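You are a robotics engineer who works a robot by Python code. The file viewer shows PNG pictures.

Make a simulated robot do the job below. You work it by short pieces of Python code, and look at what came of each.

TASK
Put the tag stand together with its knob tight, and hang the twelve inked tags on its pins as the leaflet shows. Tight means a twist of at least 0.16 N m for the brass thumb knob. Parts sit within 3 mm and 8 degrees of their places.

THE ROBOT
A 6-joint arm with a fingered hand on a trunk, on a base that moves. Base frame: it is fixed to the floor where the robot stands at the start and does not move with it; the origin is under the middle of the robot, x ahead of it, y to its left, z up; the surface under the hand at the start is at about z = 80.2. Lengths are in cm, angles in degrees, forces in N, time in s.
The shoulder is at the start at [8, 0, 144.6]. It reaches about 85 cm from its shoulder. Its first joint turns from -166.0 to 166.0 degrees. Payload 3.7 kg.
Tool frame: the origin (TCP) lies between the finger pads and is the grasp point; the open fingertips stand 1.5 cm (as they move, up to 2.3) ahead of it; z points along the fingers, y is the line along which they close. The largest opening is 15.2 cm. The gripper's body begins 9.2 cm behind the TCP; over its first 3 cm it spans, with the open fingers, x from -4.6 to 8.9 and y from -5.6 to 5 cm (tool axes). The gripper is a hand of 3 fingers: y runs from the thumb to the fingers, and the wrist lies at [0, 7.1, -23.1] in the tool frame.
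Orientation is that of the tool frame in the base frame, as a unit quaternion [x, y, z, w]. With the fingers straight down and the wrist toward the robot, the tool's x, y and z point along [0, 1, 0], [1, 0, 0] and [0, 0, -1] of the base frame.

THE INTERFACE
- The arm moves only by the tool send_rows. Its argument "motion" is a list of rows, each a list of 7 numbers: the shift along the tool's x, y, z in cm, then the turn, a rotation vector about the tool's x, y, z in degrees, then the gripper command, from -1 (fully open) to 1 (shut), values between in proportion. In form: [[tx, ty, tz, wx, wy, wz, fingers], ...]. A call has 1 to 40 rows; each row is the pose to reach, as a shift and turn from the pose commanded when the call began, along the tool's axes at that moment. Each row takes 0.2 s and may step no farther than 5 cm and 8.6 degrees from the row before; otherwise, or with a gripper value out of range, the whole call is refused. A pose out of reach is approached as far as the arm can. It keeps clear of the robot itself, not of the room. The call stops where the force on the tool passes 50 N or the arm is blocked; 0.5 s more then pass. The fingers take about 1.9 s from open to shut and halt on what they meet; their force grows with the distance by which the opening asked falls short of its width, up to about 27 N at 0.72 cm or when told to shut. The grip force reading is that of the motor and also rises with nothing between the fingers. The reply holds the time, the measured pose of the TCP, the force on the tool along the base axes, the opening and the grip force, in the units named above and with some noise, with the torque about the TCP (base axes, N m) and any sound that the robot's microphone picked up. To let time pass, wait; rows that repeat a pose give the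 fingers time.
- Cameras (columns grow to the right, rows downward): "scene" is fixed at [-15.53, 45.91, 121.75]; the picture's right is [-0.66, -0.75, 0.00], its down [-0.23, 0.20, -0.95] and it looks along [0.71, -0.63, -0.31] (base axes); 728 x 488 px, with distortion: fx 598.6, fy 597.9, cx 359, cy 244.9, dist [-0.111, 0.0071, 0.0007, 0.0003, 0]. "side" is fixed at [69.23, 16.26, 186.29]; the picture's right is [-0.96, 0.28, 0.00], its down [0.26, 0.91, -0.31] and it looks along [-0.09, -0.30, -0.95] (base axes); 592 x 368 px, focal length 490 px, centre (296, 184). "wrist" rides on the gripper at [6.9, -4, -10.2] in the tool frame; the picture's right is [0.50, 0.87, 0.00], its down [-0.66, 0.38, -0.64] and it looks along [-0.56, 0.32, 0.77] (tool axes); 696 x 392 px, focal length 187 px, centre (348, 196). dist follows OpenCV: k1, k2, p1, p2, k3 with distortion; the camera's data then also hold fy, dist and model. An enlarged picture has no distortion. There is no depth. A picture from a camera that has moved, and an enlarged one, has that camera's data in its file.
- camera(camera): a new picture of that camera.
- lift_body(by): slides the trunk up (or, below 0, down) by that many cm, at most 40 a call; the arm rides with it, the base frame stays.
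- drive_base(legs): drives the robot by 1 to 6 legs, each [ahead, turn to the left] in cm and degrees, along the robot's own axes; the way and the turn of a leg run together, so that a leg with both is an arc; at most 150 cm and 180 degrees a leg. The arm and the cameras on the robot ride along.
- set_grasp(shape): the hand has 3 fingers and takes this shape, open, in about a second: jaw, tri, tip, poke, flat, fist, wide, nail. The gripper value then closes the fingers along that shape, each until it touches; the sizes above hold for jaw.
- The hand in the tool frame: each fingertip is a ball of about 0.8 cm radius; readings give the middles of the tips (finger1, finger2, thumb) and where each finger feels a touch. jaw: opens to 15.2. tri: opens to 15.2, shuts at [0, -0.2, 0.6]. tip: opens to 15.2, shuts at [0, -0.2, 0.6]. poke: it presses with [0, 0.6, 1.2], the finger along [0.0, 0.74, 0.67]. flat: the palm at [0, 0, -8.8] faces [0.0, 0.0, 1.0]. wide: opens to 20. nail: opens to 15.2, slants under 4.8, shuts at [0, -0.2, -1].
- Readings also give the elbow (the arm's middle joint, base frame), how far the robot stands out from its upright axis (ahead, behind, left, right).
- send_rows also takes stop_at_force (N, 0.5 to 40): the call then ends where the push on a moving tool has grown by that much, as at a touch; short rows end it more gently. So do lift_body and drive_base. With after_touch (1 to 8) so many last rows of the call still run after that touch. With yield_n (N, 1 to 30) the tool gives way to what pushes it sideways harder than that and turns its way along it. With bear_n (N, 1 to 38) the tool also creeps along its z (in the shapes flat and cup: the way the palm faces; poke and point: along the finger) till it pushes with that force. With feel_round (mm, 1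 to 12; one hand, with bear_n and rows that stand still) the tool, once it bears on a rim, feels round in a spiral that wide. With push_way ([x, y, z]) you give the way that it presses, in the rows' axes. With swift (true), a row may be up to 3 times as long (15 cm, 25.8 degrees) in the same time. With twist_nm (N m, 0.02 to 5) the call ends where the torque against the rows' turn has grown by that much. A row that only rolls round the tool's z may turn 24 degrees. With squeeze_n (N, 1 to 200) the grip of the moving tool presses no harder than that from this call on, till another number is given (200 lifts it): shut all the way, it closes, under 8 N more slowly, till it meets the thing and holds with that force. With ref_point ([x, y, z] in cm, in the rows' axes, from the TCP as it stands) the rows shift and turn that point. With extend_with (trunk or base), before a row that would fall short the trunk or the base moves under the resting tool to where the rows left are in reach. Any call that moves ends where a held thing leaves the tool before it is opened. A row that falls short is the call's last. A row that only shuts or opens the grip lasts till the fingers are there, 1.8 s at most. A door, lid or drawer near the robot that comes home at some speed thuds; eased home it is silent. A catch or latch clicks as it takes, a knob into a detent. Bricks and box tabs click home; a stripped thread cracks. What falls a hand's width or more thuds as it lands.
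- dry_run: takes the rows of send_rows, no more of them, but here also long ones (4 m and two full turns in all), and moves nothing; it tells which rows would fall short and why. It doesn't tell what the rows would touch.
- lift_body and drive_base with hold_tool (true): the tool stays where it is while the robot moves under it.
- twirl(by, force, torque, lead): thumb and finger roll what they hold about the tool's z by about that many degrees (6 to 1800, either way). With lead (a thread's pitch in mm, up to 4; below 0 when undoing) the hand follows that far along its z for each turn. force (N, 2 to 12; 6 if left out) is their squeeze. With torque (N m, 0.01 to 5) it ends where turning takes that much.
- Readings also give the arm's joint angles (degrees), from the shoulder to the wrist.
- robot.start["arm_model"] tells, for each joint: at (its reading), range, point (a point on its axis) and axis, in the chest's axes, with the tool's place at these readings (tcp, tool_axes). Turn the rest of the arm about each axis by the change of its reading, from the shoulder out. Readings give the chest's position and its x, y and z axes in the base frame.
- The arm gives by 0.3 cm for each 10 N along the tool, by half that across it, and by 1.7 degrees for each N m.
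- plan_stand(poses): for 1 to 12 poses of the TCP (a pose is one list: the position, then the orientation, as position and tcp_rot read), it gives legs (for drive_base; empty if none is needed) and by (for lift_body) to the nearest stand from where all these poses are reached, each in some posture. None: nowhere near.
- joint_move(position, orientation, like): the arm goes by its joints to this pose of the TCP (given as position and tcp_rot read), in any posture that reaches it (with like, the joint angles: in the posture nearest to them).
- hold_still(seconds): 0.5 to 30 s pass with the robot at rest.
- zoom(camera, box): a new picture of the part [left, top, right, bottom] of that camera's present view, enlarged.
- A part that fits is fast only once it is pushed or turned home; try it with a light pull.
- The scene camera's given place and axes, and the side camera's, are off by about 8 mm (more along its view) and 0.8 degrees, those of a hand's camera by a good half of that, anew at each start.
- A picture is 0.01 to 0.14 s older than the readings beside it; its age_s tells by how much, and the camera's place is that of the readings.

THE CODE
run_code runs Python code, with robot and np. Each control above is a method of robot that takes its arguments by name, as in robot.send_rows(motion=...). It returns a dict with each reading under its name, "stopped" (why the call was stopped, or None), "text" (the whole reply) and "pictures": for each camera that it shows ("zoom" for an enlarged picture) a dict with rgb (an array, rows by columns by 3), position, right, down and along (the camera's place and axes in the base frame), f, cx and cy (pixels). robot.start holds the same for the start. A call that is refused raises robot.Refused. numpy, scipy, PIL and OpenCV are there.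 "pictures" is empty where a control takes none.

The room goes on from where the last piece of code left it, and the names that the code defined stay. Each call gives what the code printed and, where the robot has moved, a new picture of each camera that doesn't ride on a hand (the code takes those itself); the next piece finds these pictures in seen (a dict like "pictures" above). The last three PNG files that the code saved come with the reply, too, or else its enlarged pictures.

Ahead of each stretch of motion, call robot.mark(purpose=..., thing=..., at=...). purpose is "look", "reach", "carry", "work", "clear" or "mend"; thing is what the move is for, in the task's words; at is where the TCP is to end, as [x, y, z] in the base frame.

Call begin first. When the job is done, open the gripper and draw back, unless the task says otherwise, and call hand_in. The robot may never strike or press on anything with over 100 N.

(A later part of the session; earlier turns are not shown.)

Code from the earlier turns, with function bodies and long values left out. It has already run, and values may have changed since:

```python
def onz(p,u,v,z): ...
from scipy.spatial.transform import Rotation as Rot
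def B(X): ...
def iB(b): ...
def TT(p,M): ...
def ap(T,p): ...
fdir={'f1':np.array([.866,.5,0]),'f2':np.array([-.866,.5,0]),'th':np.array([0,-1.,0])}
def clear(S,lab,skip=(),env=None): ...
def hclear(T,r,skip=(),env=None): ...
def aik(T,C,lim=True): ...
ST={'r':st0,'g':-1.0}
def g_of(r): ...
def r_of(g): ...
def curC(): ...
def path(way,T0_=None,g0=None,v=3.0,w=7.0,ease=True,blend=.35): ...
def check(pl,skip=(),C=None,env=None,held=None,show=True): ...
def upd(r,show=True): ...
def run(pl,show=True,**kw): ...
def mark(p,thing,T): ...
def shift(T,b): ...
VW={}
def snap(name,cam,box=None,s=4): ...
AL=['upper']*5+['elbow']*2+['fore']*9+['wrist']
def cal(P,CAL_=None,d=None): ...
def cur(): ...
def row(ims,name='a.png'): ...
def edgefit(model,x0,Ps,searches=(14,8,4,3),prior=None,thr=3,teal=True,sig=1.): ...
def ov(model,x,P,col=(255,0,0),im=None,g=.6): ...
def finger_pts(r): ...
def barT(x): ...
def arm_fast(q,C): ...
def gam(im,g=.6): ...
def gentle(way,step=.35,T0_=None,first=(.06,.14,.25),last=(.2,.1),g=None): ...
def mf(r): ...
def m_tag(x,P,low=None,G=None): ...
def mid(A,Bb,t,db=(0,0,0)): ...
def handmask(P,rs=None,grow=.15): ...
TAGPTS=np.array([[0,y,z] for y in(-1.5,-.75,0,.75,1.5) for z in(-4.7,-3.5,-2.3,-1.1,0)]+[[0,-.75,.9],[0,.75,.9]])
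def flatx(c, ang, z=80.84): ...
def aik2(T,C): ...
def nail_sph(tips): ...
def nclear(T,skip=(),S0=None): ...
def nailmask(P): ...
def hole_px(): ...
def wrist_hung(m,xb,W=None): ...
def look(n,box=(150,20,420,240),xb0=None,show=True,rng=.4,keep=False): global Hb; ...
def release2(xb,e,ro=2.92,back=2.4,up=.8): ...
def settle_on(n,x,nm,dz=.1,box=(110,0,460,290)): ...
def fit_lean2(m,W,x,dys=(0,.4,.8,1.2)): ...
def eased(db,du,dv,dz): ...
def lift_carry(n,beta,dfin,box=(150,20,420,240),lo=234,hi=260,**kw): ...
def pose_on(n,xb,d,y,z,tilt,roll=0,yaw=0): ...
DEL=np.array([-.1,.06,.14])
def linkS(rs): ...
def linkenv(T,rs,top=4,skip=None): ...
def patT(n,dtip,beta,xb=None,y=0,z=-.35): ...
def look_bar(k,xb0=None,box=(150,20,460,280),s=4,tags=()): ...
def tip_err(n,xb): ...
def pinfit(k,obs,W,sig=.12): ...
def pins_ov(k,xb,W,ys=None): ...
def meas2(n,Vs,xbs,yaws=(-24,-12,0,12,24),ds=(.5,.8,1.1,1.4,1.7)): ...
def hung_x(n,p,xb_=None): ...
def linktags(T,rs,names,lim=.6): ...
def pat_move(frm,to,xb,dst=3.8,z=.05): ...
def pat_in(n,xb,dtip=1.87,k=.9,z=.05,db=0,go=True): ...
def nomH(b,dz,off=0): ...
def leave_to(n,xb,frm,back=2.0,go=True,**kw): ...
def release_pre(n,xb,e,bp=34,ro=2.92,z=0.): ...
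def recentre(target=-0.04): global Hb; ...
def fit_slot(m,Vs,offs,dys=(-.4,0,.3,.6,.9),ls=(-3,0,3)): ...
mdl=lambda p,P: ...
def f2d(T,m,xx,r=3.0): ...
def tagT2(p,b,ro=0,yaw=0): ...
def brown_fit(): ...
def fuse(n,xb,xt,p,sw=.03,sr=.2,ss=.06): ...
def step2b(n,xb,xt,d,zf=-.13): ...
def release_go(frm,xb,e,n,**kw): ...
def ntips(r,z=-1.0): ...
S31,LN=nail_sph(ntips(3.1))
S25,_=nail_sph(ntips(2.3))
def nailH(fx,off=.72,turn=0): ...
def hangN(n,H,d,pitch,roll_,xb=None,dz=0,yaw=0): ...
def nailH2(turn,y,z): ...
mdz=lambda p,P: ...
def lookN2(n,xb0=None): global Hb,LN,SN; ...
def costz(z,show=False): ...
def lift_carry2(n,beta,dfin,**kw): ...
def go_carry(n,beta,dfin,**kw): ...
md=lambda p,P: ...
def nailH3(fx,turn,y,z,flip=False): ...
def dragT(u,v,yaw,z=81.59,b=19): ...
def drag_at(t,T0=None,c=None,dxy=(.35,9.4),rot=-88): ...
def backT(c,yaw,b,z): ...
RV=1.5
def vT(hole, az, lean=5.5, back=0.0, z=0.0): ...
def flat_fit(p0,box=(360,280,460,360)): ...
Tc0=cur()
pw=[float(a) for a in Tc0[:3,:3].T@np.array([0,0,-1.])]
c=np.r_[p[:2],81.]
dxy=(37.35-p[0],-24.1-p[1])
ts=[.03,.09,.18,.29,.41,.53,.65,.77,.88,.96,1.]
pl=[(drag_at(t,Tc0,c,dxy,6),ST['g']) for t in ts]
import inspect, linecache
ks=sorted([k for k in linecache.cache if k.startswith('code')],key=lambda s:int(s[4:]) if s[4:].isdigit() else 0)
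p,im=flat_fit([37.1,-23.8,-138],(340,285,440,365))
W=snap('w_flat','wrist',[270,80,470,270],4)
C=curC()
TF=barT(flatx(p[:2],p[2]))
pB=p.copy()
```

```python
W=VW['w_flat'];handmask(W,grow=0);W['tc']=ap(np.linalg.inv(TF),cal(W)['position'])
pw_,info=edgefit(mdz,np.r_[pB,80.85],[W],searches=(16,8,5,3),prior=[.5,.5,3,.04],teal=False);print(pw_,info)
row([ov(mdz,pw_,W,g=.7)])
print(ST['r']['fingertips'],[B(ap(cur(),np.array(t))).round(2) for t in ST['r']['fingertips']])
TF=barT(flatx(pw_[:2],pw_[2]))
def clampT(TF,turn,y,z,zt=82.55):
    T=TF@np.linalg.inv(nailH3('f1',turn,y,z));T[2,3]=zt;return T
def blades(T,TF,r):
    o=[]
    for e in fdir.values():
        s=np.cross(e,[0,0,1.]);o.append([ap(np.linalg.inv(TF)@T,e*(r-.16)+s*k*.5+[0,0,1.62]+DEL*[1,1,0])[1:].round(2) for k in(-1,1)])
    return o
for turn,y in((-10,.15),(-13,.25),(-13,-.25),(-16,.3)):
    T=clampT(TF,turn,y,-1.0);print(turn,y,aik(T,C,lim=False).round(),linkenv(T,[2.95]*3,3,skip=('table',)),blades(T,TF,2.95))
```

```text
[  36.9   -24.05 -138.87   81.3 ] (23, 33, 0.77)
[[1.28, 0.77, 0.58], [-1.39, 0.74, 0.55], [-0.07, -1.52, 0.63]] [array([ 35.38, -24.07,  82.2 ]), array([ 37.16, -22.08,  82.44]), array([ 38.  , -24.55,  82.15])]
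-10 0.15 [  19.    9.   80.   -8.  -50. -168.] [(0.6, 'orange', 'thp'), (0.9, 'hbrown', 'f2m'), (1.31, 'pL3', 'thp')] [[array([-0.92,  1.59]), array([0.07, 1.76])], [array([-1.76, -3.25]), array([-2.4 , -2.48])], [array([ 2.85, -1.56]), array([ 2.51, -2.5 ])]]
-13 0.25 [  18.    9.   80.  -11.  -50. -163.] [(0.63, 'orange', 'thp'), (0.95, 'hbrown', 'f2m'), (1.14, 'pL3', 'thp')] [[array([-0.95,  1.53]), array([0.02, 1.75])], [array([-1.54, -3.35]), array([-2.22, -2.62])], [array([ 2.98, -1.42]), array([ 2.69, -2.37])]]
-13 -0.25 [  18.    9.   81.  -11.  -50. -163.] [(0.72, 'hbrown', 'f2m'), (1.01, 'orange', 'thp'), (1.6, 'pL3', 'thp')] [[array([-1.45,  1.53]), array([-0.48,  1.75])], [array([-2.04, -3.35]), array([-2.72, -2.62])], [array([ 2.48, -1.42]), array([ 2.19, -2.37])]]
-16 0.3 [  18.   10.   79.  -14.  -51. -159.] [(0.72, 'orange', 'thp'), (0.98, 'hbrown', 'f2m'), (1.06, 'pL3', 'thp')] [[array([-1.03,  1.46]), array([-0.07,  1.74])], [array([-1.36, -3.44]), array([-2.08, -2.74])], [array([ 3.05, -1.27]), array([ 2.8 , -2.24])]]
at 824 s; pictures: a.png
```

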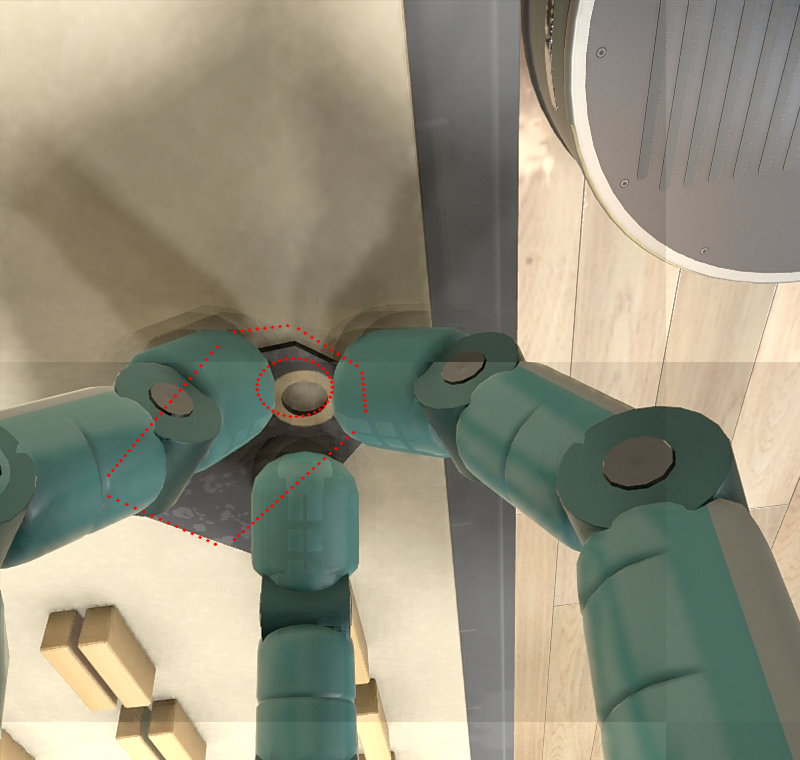

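```python
Wc=cal(W);pts={'hole':(305,397),'corner':(293,344),'b1':(140,516),'b2':(250,552),'e':(358,446)}
Pb={k:B(onz(Wc,*v,80.93)) for k,v in pts.items()};print({k:v.round(2) for k,v in Pb.items()})
d=Pb['b2']-Pb['b1'];print(np.degrees(np.arctan2(d[1],d[0]))+90-360)
for k,v in Pb.items():print(k,ap(np.linalg.inv(barT(flatx(Pb['hole'][:2],-133))),iB(v)).round(2))
W.pop('mask',None)
row([ov(mdz,np.r_[Pb['hole'][:2],-133,80.84],W,g=.7)])
```

```text
{'hole': array([ 36.83, -23.4 ,  80.93]), 'corner': array([ 36.8 , -24.7 ,  80.93]), 'b1': array([ 41.24, -20.65,  80.93]), 'b2': array([ 39.09, -18.84,  80.93]), 'e': array([ 36.  , -21.87,  80.93])}
-130.1902871766593
hole [-0.09  0.   -0.  ]
corner [-0.09  0.86  0.97]
b1 [-0.09  1.35 -5.02]
b2 [-0.09 -1.45 -4.88]
e [-0.09 -1.65 -0.56]
at 824 s; pictures: a.png
```

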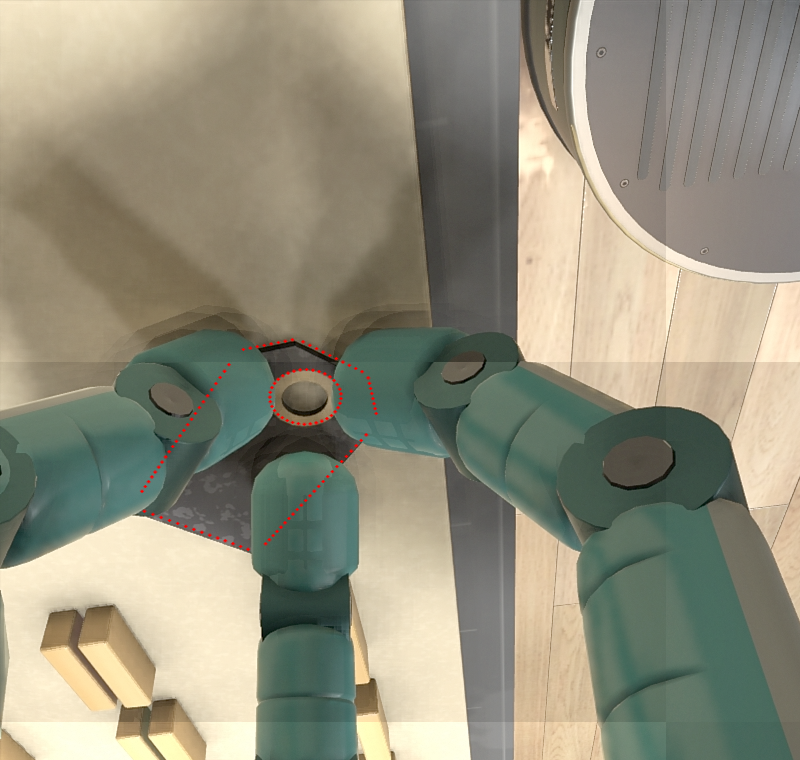

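```python
TF=barT(flatx([36.85,-23.45],-131.5))
for turn,y,z in((-11,0,-.8),(-12,.1,-.8),(-13,.05,-.9),(-14,.1,-.7)):
    T=clampT(TF,turn,y,z);print(turn,y,aik(T,C,lim=False).round(),linkenv(T,[2.9]*3,3,skip=('table',)),blades(T,TF,2.9),[B(ap(T,t)).round(1) for t in ntips(2.9,.6)])
TFe=barT(flatx([37.1,-23.9],160));Te=clampT(TFe,0,0,-1.0);print(aik(Te,C).round(),linkenv(Te,[2.9]*3,3,skip=('table',)))
H=nailH3('f1',0,0,-.8);Tpk=TFe@np.linalg.inv(H);print(nclear(Tpk,('table',),S31)[:3],[B(ap(Tpk,t)).round(1) for t in ntips(3.1)])
for z in(88.5,89.5,90.5):
  for du in(0,-1.3,-2.5):
    Ta=Tpk.copy();Ta[2,3]=z;Ta=shift(Ta,[du,0,0]);print(z,du,min(hclear(Ta,r_)[0] for r_ in(2.3,4,5.5,7,8.4)))
```

```text
-11 0 [  19.    8.   82.   -2.  -49. -177.] [(0.55, 'hbrown', 'f2t'), (1.18, 'orange', 'thp'), (1.36, 'pL4', 'thp')] [[array([-1.1 ,  1.72]), array([-0.12,  1.91])], [array([-1.83, -3.05]), array([-2.49, -2.3 ])], [array([ 2.66, -1.29]), array([ 2.34, -2.24])]] [array([ 35.1, -24.6,  82. ]), array([ 37., -20.,  82.]), array([ 40.1, -24. ,  82. ])]
-12 0.1 [  19.    8.   81.   -3.  -49. -175.] [(0.59, 'hbrown', 'f2t'), (1.06, 'orange', 'thp'), (1.38, 'pL4', 'thp')] [[array([-1.05,  1.7 ]), array([-0.07,  1.91])], [array([-1.69, -3.08]), array([-2.36, -2.34])], [array([ 2.77, -1.25]), array([ 2.46, -2.2 ])]] [array([ 35.1, -24.6,  82. ]), array([ 37.1, -20. ,  82. ]), array([ 40.1, -24.1,  82. ])]
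-13 0.05 [  19.    8.   81.   -4.  -50. -173.] [(0.51, 'hbrown', 'f2t'), (1.08, 'orange', 'thp'), (1.37, 'pL4', 'thp')] [[array([-1.14,  1.58]), array([-0.17,  1.8 ])], [array([-1.7 , -3.21]), array([-2.38, -2.48])], [array([ 2.73, -1.3 ]), array([ 2.44, -2.26])]] [array([ 35.1, -24.5,  82. ]), array([ 37.2, -19.9,  82. ]), array([ 40.1, -24. ,  82. ])]
-14 0.1 [  19.    8.   81.   -5.  -50. -172.] [(0.62, 'hbrown', 'f2t'), (1.06, 'orange', 'thp'), (1.59, 'pL4', 'thp')] [[array([-1.13,  1.76]), array([-0.16,  2.  ])], [array([-1.61, -3.04]), array([-2.3 , -2.32])], [array([ 2.79, -1.05]), array([ 2.51, -2.02])]] [array([ 35. , -24.6,  82. ]), array([ 37.2, -20.1,  82. ]), array([ 40. , -24.2,  82. ])]
[  12.   17.   69.  -38.  -72. -105.] [(1.84, 'pM3', 'body'), (2.05, 'pL4', 'f2p'), (2.38, 'base', 'thm')]
[(1.7, 'base', 'th6'), (1.86, 'pL4', 'palm'), (1.92, 'hpurple', 'f26')] [array([ 34.9, -23.1,  81.8]), array([ 40.2, -22.2,  81.8]), array([ 38.4, -27.2,  81.8])]
88.5 0 (2.04, 'pM3', 'palm')
88.5 -1.3 (3.14, 'pM3', 'palm')
88.5 -2.5 (3.92, 'pL4', 'f27')
89.5 0 (2.33, 'pL4', 'f28')
89.5 -1.3 (3.18, 'pL4', 'f28')
89.5 -2.5 (3.92, 'pL4', 'f28')
90.5 0 (2.31, 'pL4', 'f29')
90.5 -1.3 (3.19, 'pL4', 'f29')
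90.5 -2.5 (3.92, 'pL4', 'f29')
at 824 s; pictures: none, as the robot has not moved
```

```python
res_=[]
for turn in(-17,-19,-21,-23):
  for y in(-.5,-.4,-.3,-.2,-.1,0):
    for z in(-.3,-.5,-.7):
      for r_ in(2.9,3.1):
        T=clampT(TF,turn,y,z);q=aik(T,C,lim=False);b=np.array(blades(T,TF,r_));cl=linkenv(T,[r_]*3,1,skip=('table',))[0]
        m=min(-b[1,:,0].max()-1.6,b[2,:,0].min()-1.6,b[0,:,1].min()-1.0);um=B(ap(T,ntips(r_,.6)[0]))[0]
        if q[5]>-168 and um>34.6:res_.append((round(min(m*1.6,cl[0]),2),turn,y,z,r_,q[5].round(),cl,round(m,2),round(um,2)))
for o in sorted(res_,key=lambda a:-a[0])[:8]:print(o)
```

```text
(np.float64(0.45), -17, -0.3, -0.7, 2.9, np.float64(-167.0), (0.45, 'hbrown', 'f2t'), np.float64(0.28), np.float64(34.62))
(np.float64(0.29), -17, -0.2, -0.7, 2.9, np.float64(-167.0), (0.49, 'hbrown', 'f2t'), np.float64(0.18), np.float64(34.69))
(np.float64(0.19), -17, 0, -0.7, 3.1, np.float64(-167.0), (0.48, 'hbrown', 'f2t'), np.float64(0.12), np.float64(34.67))
(np.float64(0.16), -19, -0.2, -0.7, 2.9, np.float64(-164.0), (0.49, 'hbrown', 'f2t'), np.float64(0.1), np.float64(34.64))
(np.float64(0.13), -17, -0.1, -0.5, 2.9, np.float64(-168.0), (0.63, 'hbrown', 'f2t'), np.float64(0.08), np.float64(34.63))
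(np.float64(0.13), -17, -0.1, -0.7, 2.9, np.float64(-167.0), (0.54, 'hbrown', 'f2t'), np.float64(0.08), np.float64(34.77))
(np.float64(0.05), -19, 0, -0.7, 3.1, np.float64(-164.0), (0.48, 'hbrown', 'f2t'), np.float64(0.03), np.float64(34.62))
(np.float64(0.0), -19, -0.1, -0.7, 2.9, np.float64(-164.0), (0.54, 'hbrown', 'f2t'), np.float64(0.0), np.float64(34.71))
at 824 s; pictures: none, as the robot has not moved
```

```python
def leanT(T,r_,lean):
    e=fdir['f1'];nb=-e*(r_-.16)*.5+[0,0,1.62];ax=np.cross(e,[0,0,1.])
    R=Rot.from_rotvec(-ax*np.radians(lean)).as_matrix();return T@TT(nb-R@nb,R)
res_=[]
for turn in(-15,-17,-19,-21,-23):
  for y in(-.5,-.4,-.3,-.2,-.1,0):
    for z in(-.1,-.3,-.5,-.7):
      for r_ in(3.0,3.15,3.3):
        T=leanT(clampT(TF,turn,y,z),r_,2.5);q=aik(T,C,lim=False);b=np.array(blades(T,TF,r_));cl=linkenv(T,[r_]*3,2,skip=('table',))
        m=min(-b[1,:,0].max()-1.6,b[2,:,0].min()-1.6);um=B(ap(T,ntips(r_,.6)[0]))
        if q[5]>-168:res_.append((round(min(m*1.5,cl[0][0]),2),turn,y,z,r_,q[5].round(),cl,round(m,2),um.round(2)))
for o in sorted(res_,key=lambda a:-a[0])[:8]:print(o)
print([B(ap(T,t)).round(2) for t in ntips(3.3,.6)])
```

```text
(0.59, -17, -0.4, -0.1, 3.0, np.float64(-167.0), [(0.59, 'hbrown', 'f2t'), (1.57, 'orange', 'thp')], np.float64(0.45), array([ 34.1 , -24.65,  82.14]))
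(0.57, -17, -0.3, -0.1, 3.15, np.float64(-167.0), [(0.57, 'hbrown', 'f2t'), (1.46, 'orange', 'thp')], np.float64(0.45), array([ 34.05, -24.8 ,  82.15]))
(0.56, -17, -0.5, -0.1, 3.0, np.float64(-167.0), [(0.56, 'hbrown', 'f2t'), (1.66, 'orange', 'thp')], np.float64(0.47), array([ 34.03, -24.59,  82.14]))
(0.55, -17, -0.2, -0.1, 3.3, np.float64(-167.0), [(0.55, 'hbrown', 'f2t'), (1.34, 'orange', 'thp')], np.float64(0.46), array([ 33.99, -24.94,  82.16]))
(0.55, -19, -0.5, -0.1, 3.0, np.float64(-164.0), [(0.55, 'hbrown', 'f2t'), (1.71, 'orange', 'thp')], np.float64(0.46), array([ 33.97, -24.5 ,  82.14]))
(0.55, -21, -0.5, -0.1, 3.0, np.float64(-161.0), [(0.55, 'hbrown', 'f2t'), (1.78, 'orange', 'thp')], np.float64(0.37), array([ 33.92, -24.41,  82.14]))
(np.float64(0.54), -17, -0.1, -0.1, 3.3, np.float64(-167.0), [(0.59, 'hbrown', 'f2t'), (1.25, 'orange', 'thp')], np.float64(0.36), array([ 34.07, -25.01,  82.16]))
(np.float64(0.54), -19, -0.4, -0.1, 3.0, np.float64(-164.0), [(0.59, 'hbrown', 'f2t'), (1.62, 'orange', 'thp')], np.float64(0.36), array([ 34.05, -24.56,  82.14]))
[array([ 34.38, -24.33,  82.16]), array([ 37.61, -19.62,  81.95]), array([ 40.07, -24.78,  81.95])]
at 824 s; pictures: none, as the robot has not moved
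```

```python
RC=3.15;Tk=leanT(clampT(TF,-17,-.3,-.25),RC,2.5);Tu=shift(Tk,[0,0,.9]);Tc_=cur()
print(blades(Tk,TF,RC),linkenv(Tk,[RC]*3,3,skip=('table',)))
pl=path([(shift(Tc_,[0,0,.65]),ST['g']),(shift(mid(Tc_,Tu,.5),[0,0,.45]),g_of(2.4)),(Tu,g_of(RC))],v=.8,w=5);pl+=[pl[-1]]*2
o,bad=check(pl);w=min(linkenv(T,[r_of(g)]*3,1,skip=('table',))[0] for T,g in pl);print(w)
if not bad and w[0]>.5:
    mark('mend','black tag',Tk);r=run(pl);print(r['fingertips'])
    W=snap('w_flat','wrist',[270,80,470,270],4);handmask(W,grow=0);W['tc']=ap(np.linalg.inv(TF),cal(W)['position'])
    p,info=edgefit(mdz,np.r_[36.85,-23.45,-131.5,80.85],[W],searches=(12,8,5,3),prior=[.5,.5,3,.02],teal=False);print(p,info)
    row([ov(mdz,p,W,g=.7)])
```

```text
[[array([-1.73,  2.38]), array([-0.78,  2.67])], [array([-2.05, -2.86]), array([-2.79, -2.18])], [array([ 2.65, -0.52]), array([ 2.42, -1.49])]] [(0.5, 'hbrown', 'f2t'), (1.39, 'orange', 'thp'), (1.99, 'pL4', 'thp')]
rows 8 unreach [] clear [(0.62, 'table', 'th', 0), (0.9, 'hbrown', 'f2', 5), (1.5, 'orange', 'th', 5), (1.69, 'pL3', 'th', 3), (9.96, 'pS2', 'wrist', 0)]
  qmin [  17.    8.   82.  -10.  -55. -167.] qmax [  21.    9.   84.  -10.  -54. -156.] maxstep [1. 0. 1. 0. 1. 3.]
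(1.16, 'hbrown', 'f2t')
t 826.1 B [ 37.06 -23.24  83.33] F [-0.12  1.07 -0.5 ] open 4.61 gf 0.0 q [17.7, 8.6, 0.0, 82.5, -10.1, -53.6, -167.2] zc 142.7 ['mean force: [-0.18, -0.21, -0.26]', "joints allow a turn about the tool's z of: [150.0, 0.0]", 'stops so far: 1']
[[2.65, 1.7, 0.57], [-2.68, 1.59, 0.64], [0.0, -3.16, 0.58]]
[  36.85  -23.61 -132.16   80.93] (106, 109, 0.41)
at 826 s; pictures: scene, side, a.png
```

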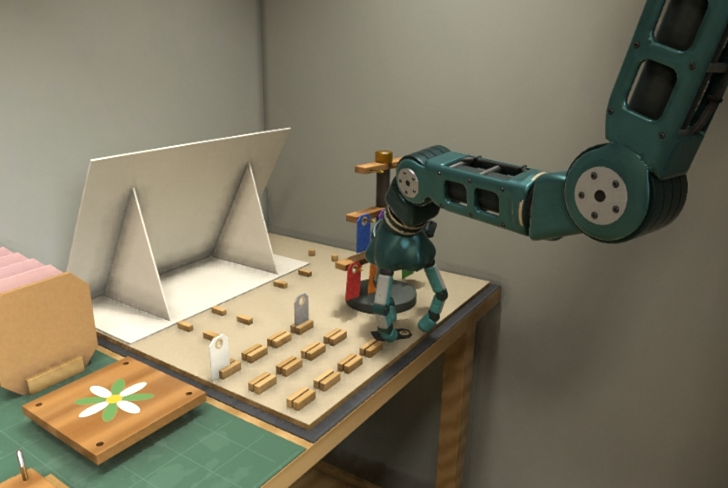

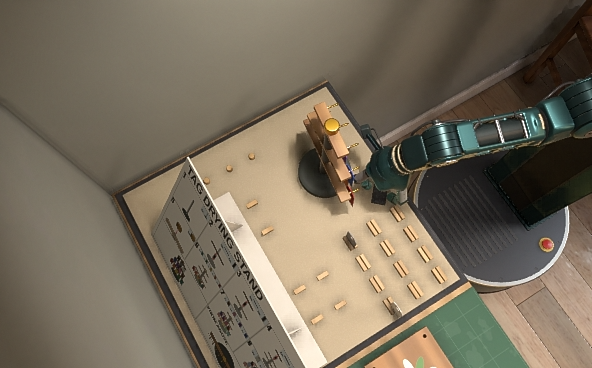

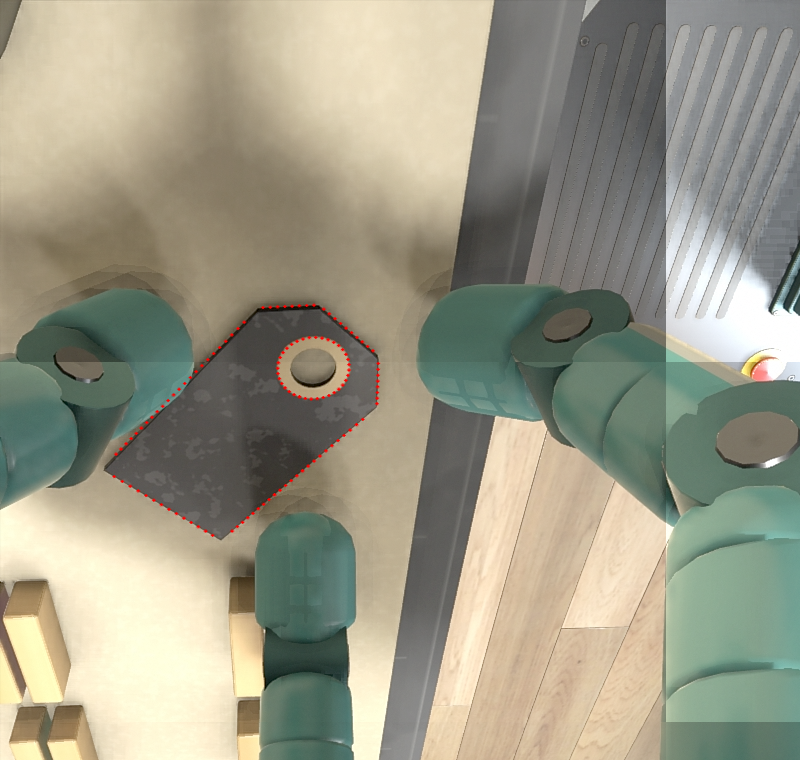

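```python
TF=barT(flatx(p[:2],p[2]));Tk=leanT(clampT(TF,-17,-.2,-.3),RC,2.5);print(blades(Tk,TF,RC),aik(Tk,C))
r=run(gentle([shift(Tk,[0,0,-.45])],step=.14,first=(.2,.3,.2),last=()),stop_at_force=2.2);print(r.get('touch'),[B(ap(cur(),np.array(t))).round(2) for t in r['fingertips']])
if r['stopped']:
    Tc0=cur();pw=[float(a) for a in Tc0[:3,:3].T@np.array([0,0,-1.])]
    r=run([(Tc0,g_of(RC))]*2+[(Tc0,g_of(a)) for a in(2.75,2.4,2.05,2.05,2.05)],bear_n=2.5,push_way=pw,squeeze_n=3)
    print(r.get('touch'),r['fingertips'],[B(ap(cur(),np.array(t))).round(2) for t in r['fingertips']])
W=snap('w_flat','wrist',[270,80,470,270],4);Cc=snap('Cr','scene',[340,285,440,365],6);row([gam(W['rgb'],.7),gam(Cc['rgb'],.7)])
```

```text
[[array([-1.63,  2.33]), array([-0.68,  2.62])], [array([-1.95, -2.91]), array([-2.69, -2.23])], [array([ 2.75, -0.57]), array([ 2.52, -1.54])]] [  17.51    8.64   80.95  -10.83  -52.1  -166.02]
t 827.5 B [ 36.87 -23.19  82.68] F [ 0.25 -0.59  1.1 ] open 4.68 gf 0.1 q [17.8, 8.4, 0.0, 81.6, -10.2, -52.6, -167.0] zc 142.7 ["joints allow a turn about the tool's z of: [140.0, 0.0]", 'stops so far: 1', "stopped in row 4: the force on the tool changed by as much as was asked; the commanded pose now lies on the row's line, as far along as the tool got"]
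None [array([ 34.1 , -24.93,  82.32]), array([ 36.82, -20.1 ,  82.15]), array([ 39.65, -24.77,  82.12])]
t 829.3 B [ 36.9  -23.37  82.69] F [ 0.71 -0.82  0.2 ] open 3.86 gf 3.5 q [17.8, 8.4, 0.0, 81.4, -10.2, -52.1, -166.9] zc 142.7 ['mean force: [0.1, -0.13, 1.46]', 'touch: [-, -, [-0.48, -2.76, 1.45]]', "joints allow a turn about the tool's z of: [140.0, 0.0]", 'stops so far: 1', 'stopped in row 5: the held thing left the tool; the commanded pose is now the measured one']
[None, None, [-0.48, -2.76, 1.45]] [[2.07, 1.26, 0.51], [-2.1, 1.22, 0.5], [0.06, -2.52, 0.49]] [array([ 34.66, -24.39,  82.19]), array([ 36.7 , -20.76,  82.05]), array([ 38.94, -24.45,  82.06])]
at 830 s; pictures: scene, side, a.png
```

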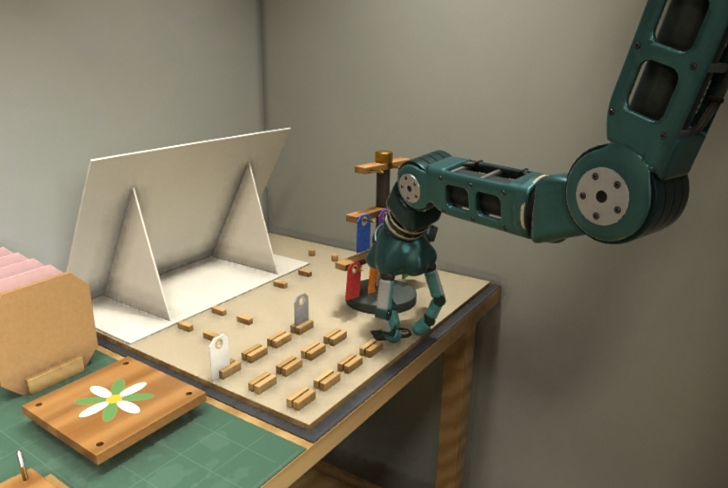

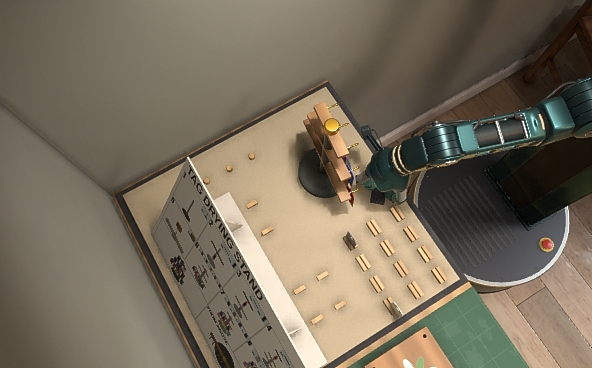

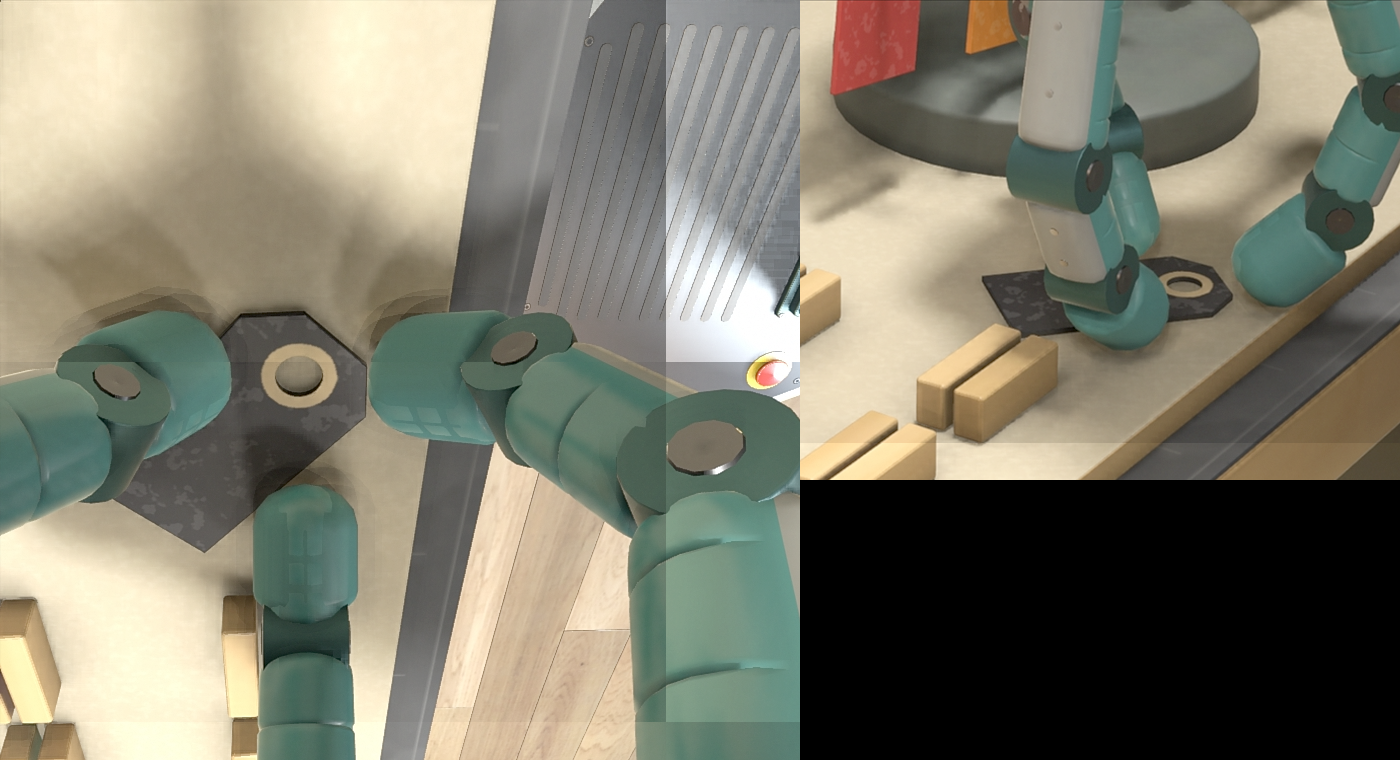

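```python
Tc0=cur();pw=[float(a) for a in Tc0[:3,:3].T@np.array([0,0,-1.])]
r=run([(Tc0,g_of(a)) for a in(2.05,1.8,1.7,1.7,1.7)],bear_n=2.5,push_way=pw,squeeze_n=3)
print(r.get('touch'),r['fingertips'],[B(ap(cur(),np.array(t))).round(2) for t in r['fingertips']])
W=snap('w_flat','wrist',[270,80,470,270],4);Cc=snap('Cr','scene',[340,285,440,365],6);row([gam(W['rgb'],.7),gam(Cc['rgb'],.7)])
```

```text
t 831.2 B [ 36.9  -23.36  82.69] F [ 0.48 -0.13  1.8 ] open 3.22 gf 2.6 q [17.8, 8.4, 0.0, 81.3, -10.2, -52.0, -166.9] zc 142.67 ['mean force: [-0.03, -0.1, 2.01]', 'touch: [-, [-1.85, 0.64, 1.35], [-0.36, -2.38, 1.43]]', "joints allow a turn about the tool's z of: [140.0, 0.0]", 'stops so far: 1']
[None, [-1.85, 0.64, 1.35], [-0.36, -2.38, 1.43]] [[1.85, 1.04, 0.47], [-1.9, 1.15, 0.46], [-0.06, -2.28, 0.49]] [array([ 34.97, -24.3 ,  82.21]), array([ 36.68, -20.96,  82.09]), array([ 38.79, -24.22,  82.06])]
at 831 s; pictures: scene, side, a.png
```

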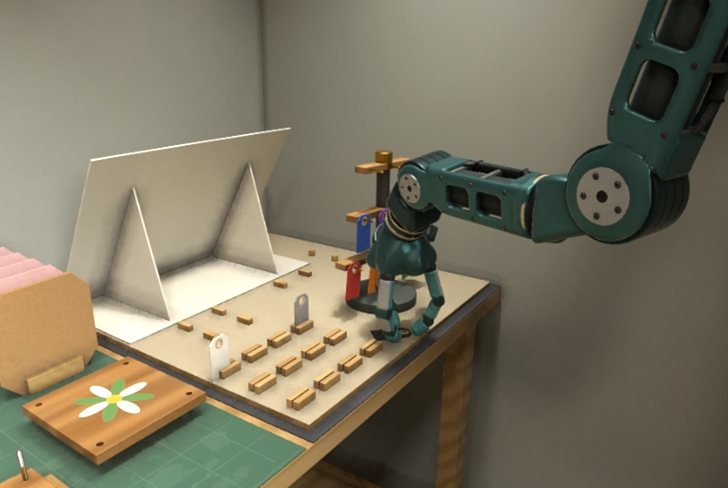

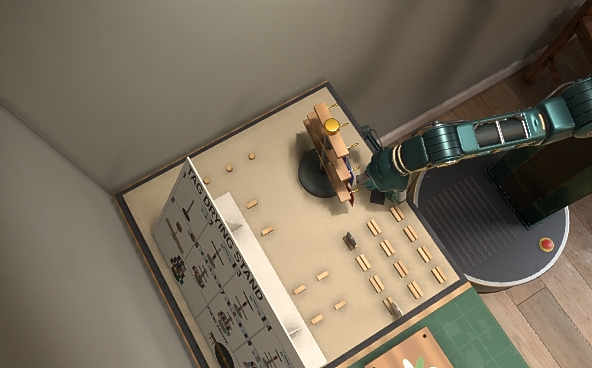

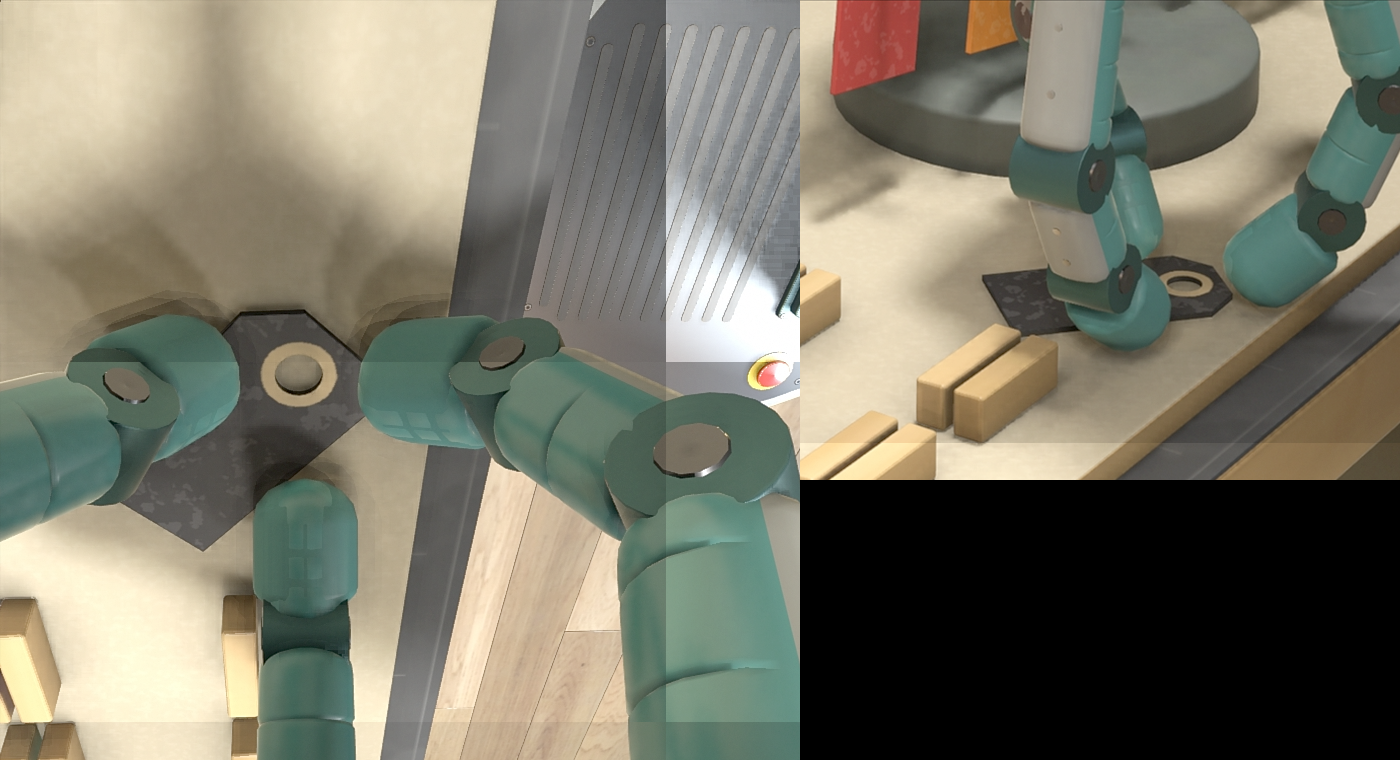

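```python
Tc0=cur();pw=[float(a) for a in Tc0[:3,:3].T@np.array([0,0,-1.])];c=np.r_[36.85,-23.61,81.]
ts=[.03,.09,.17,.26,.32]
pl=[(drag_at(t,Tc0,c,(.3,-.35),-68),ST['g']) for t in ts];print(min(linkenv(drag_at(t,Tc0,c,(.3,-.35),-68),[2.3]*3,1,skip=('table',))[0] for t in np.linspace(0,1,11)))
r=run(pl,bear_n=2,push_way=pw)
print(r.get('touch'),r['fingertips'],[B(ap(cur(),np.array(t))).round(2) for t in r['fingertips']])
W=snap('w_flat','wrist',[270,80,470,270],4);Cc=snap('Cr','scene',[340,285,440,365],6);row([gam(W['rgb'],.7),gam(Cc['rgb'],.7)])
```

```text
(0.94, 'hbrown', 'f2m')
t 832.7 B [ 37.15 -23.33  82.49] F [ 0.76 -0.62  0.1 ] open 3.17 gf 2.9 q [14.4, 11.0, 0.0, 77.8, -26.6, -59.2, -137.5] zc 142.67 ['touch: [-, [-2.02, 0.58, 1.35], [-0.37, -2.33, 1.46]]', "joints allow a turn about the tool's z of: [110.0, -20.0]", 'stops so far: 1']
[None, [-2.02, 0.58, 1.35], [-0.37, -2.33, 1.46]] [[1.85, 1.04, 0.47], [-1.9, 1.15, 0.46], [0.04, -2.33, 0.46]] [array([ 35.05, -23.77,  82.24]), array([ 37.87, -21.3 ,  82.14]), array([ 38.58, -25.22,  82.13])]
at 833 s; pictures: scene, side, a.png
```

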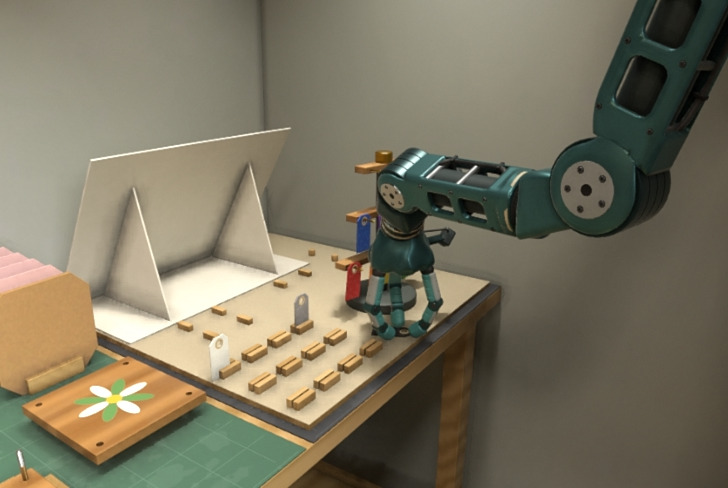

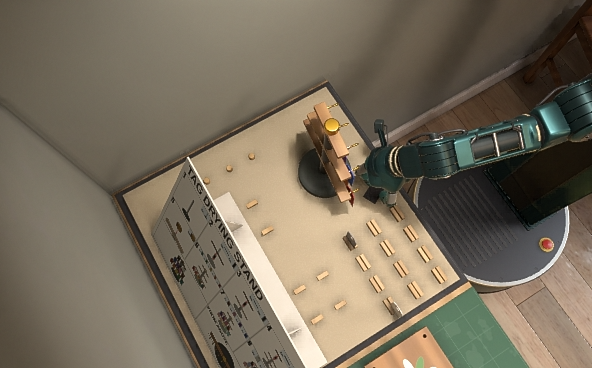

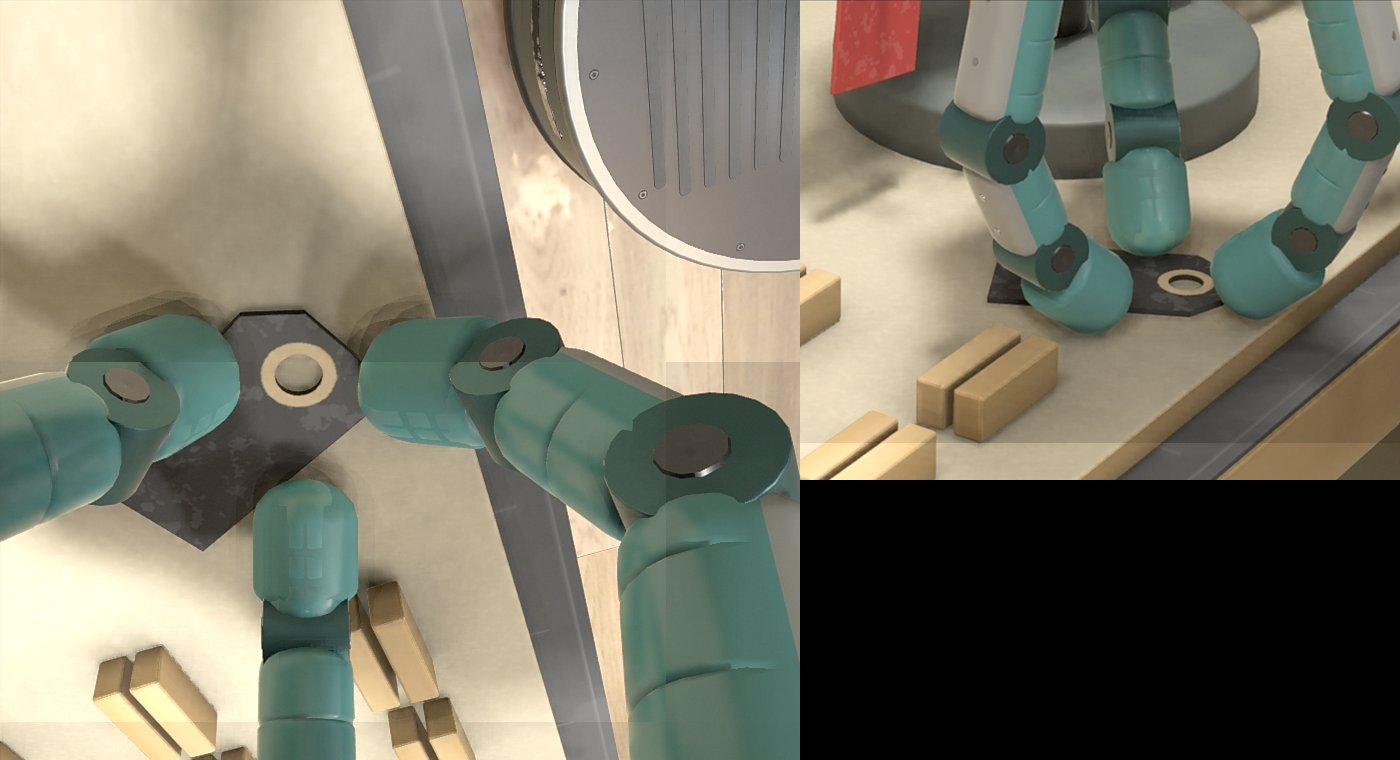

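```python
Tc1=cur();c1=c+np.r_[.3*.32,-.35*.32,0];pw=[float(a) for a in Tc1[:3,:3].T@np.array([0,0,-1.])]
pl=[(drag_at(t,Tc1,c1,(.25,-.2),-46),ST['g']) for t in(.07,.19,.34,.5,.66,.81,.93,1.)]
r=run(pl,bear_n=1.5,push_way=pw);print(r.get('touch'))
if not r['stopped']:
    Tc_=cur();TF=barT(flatx([37.2,-23.92],160));Hn=nailH3('f1',0,0,-.8);Tpk=TF@np.linalg.inv(Hn)
    Ta=Tpk.copy();Ta[2,3]=88.0;Ta=shift(Ta,[-.6,0,0]);print(min(hclear(Ta,r_)[0] for r_ in(2.3,4,5.5,7,8.4)))
    pl=[(Tc_,g_of(2.9))]*2+path([(shift(Tc_,[0,0,1.2]),g_of(3.4)),(Ta,g_of(5.5))],g0=g_of(2.9),v=1.8,w=6);o,bad=check(pl,skip=('table',))
    if not bad and o[0][0]>.8:
        r=run(pl)
        W=snap('w_flat','wrist',[270,80,470,270],4);handmask(W,grow=0);W['tc']=ap(np.linalg.inv(TF),cal(W)['position'])
        p,info=edgefit(mdz,np.r_[37.2,-23.92,160,80.9],[W],searches=(16,8,5,3),prior=[.5,.5,3,.02],teal=False);print(p,info)
        row([ov(mdz,p,W,g=.7)])
```

```text
t 834.8 B [ 37.61 -23.84  82.58] F [0.28 0.65 0.7 ] open 3.14 gf 3.0 q [11.7, 21.4, 0.0, 62.1, -39.5, -82.6, -91.7] zc 142.67 ['touch: [-, [-1.97, 0.61, 1.39], [-0.35, -2.5, 1.39]]', "joints allow a turn about the tool's z of: [60.0, -70.0]", 'stops so far: 1']
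[None, [-1.97, 0.61, 1.39], [-0.35, -2.5, 1.39]]
(2.21, 'pM3', 'palm')
rows 7 unreach [] clear [(1.2, 'pL4', 'f2', 2), (1.62, 'pM3', 'palm', 3), (1.89, 'pM3', 'body', 2), (2.25, 'red', 'f2', 2), (3.43, 'pM2', 'palm', 5)]
  qmin [  12.   15.   63.  -40.  -85. -114.] qmax [ 13.  21.  84. -37. -82. -92.] maxstep [0. 2. 7. 1. 2. 7.]
t 837.1 B [ 37.33 -24.21  88.02] F [-0.37  0.93 -1.4 ] open 9.21 gf 0.0 q [12.7, 14.8, 0.0, 83.8, -36.6, -82.3, -113.5] zc 142.67 ["joints allow a turn about the tool's z of: [60.0, -50.0]", 'stops so far: 1']
[ 36.79 -24.19 159.88  80.97] (115, 117, 0.28)
at 837 s; pictures: scene, side, a.png
```

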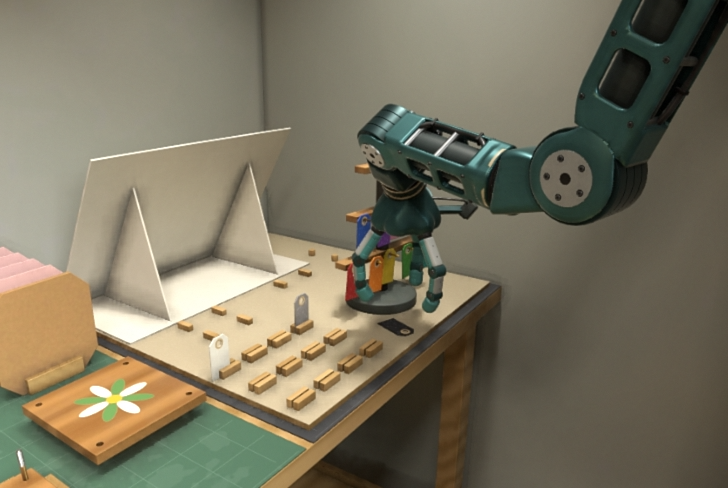

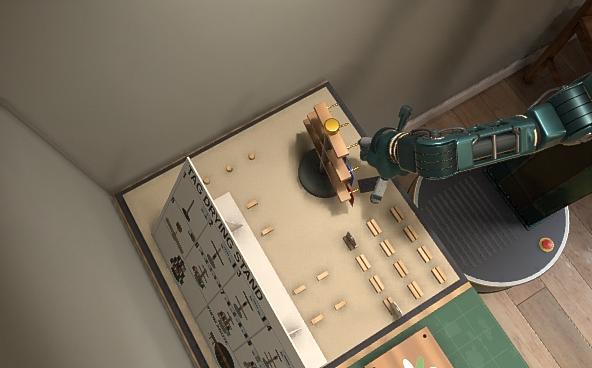

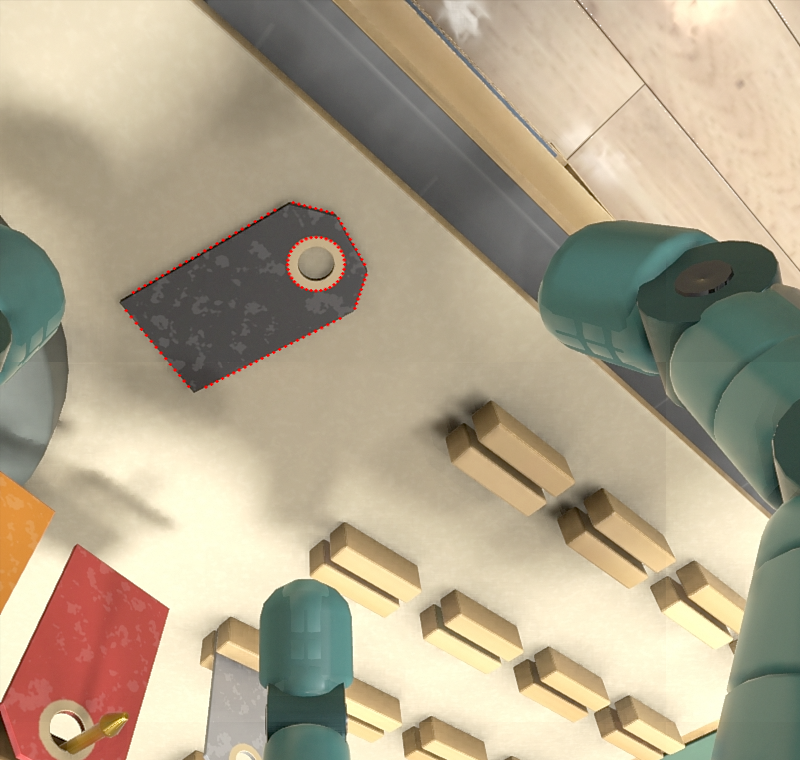

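```python
print([B(onz(cal(W),*a,80.88)).round(2) for a in((195,2),(520,285))])
TF=barT(flatx(p[:2],p[2],80.9));Hn=nailH3('f1',-3,-.05,-.88);Tpk=TF@np.linalg.inv(Hn);print([ap(np.linalg.inv(Hn),t).round(2) for t in ntips(3.1)],[B(ap(Tpk,t)).round(2) for t in ntips(3.1)],nclear(Tpk,('table',),S31)[:4])
Ta=cur();print(min(hclear(Ta,r_)[0] for r_ in(2.3,4,5.5,7,8.4)))
mark('mend','black tag',Tpk)
r=upd(robot.set_grasp(shape='nail'));ST['g']=-1.;print(r['fingertips'])
Tb_=shift(Tpk,[0,0,2.6])
pl=path([(shift(Ta,[0,0,-.5]),g_of(4.6)),(shift(Tb_,[0,0,1.2]),g_of(3.1)),(Tb_,g_of(3.1))],v=2.0,w=5);pl+=[pl[-1]]*2
o,bad=check(pl);print([nclear(T,(),nail_sph(ntips(r_of(g)))[0])[0] for T,g in pl[3:]])
if not bad and o[0][0]>.6:
    r=run(pl,squeeze_n=4);print(r['fingertips'])
    W=snap('w_nail','wrist',[230,90,460,260],4);tips=np.array(ST['r']['fingertips']);SN,LN=nail_sph(tips);nailmask(W);W['tc']=ap(np.linalg.inv(TF),cal(W)['position'])
    p,info=edgefit(mdz,np.r_[p[:3],80.9],[W],searches=(16,8,5,3),prior=[.5,.5,3,.08],teal=False);print(p,info);row([ov(mdz,p,W,g=.7)])
```

```text
[array([ 34.13, -29.58,  80.88]), array([ 33.98, -19.79,  80.88])]
[array([-0.97, -0.21,  2.22]), array([-0.97, -2.65, -2.57]), array([-0.97,  2.71, -2.29])] [array([ 34.78, -23.23,  81.87]), array([ 40.11, -22.59,  81.87]), array([ 38.  , -27.53,  81.87])] [(2.08, 'pL4', 'palm'), (2.12, 'base', 'th6'), (2.41, 'hpurple', 'f26'), (2.47, 'red', 'f24')]
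(2.33, 'pM3', 'palm')
t 838.0 B [ 37.43 -24.33  87.87] F [-0.39  0.1  -0.1 ] open 14.56 gf 0.0 q [12.7, 14.9, 0.0, 83.7, -36.6, -82.3, -113.4] zc 142.67 ['stops so far: 1']
[[7.21, 4.24, 0.66], [-7.12, 4.21, 0.79], [0.01, -8.31, 0.74]]
rows 12 unreach [] clear [(0.87, 'table', 'f1', 9), (1.78, 'pM3', 'palm', 7), (1.97, 'pL4', 'f2', 8), (2.07, 'pM3', 'body', 8), (2.56, 'table', 'th', 7)]
  qmin [  13.   15.   71.  -39.  -82. -114.] qmax [  13.   17.   84.  -36.  -76. -104.] maxstep [0. 1. 4. 1. 2. 3.]
[(2.16, 'pM3', 'palm'), (2.15, 'pM3', 'palm'), (2.07, 'pM3', 'palm'), (1.84, 'pM3', 'palm'), (1.78, 'pM3', 'palm'), (1.98, 'pL4', 'f23'), (1.94, 'pL4', 'f22'), (1.94, 'pL4', 'f22'), (1.94, 'pL4', 'f22')]
t 842.4 B [ 37.62 -24.23  83.5 ] F [-0.08  0.85  0.3 ] open 4.69 gf 0.1 q [12.6, 16.7, 0.0, 71.3, -38.4, -75.8, -104.5] zc 142.67 ['mean force: [-0.19, 0.01, 0.05]', "joints allow a turn about the tool's z of: [100.0, -50.0]", 'stops so far: 1']
[[2.58, 1.52, -0.98], [-2.65, 1.51, -0.92], [-0.04, -3.08, -0.87]]
[ 37.09 -24.14 159.8   80.95] (93, 94, 0.39)
at 842 s; pictures: scene, side, a.png
```

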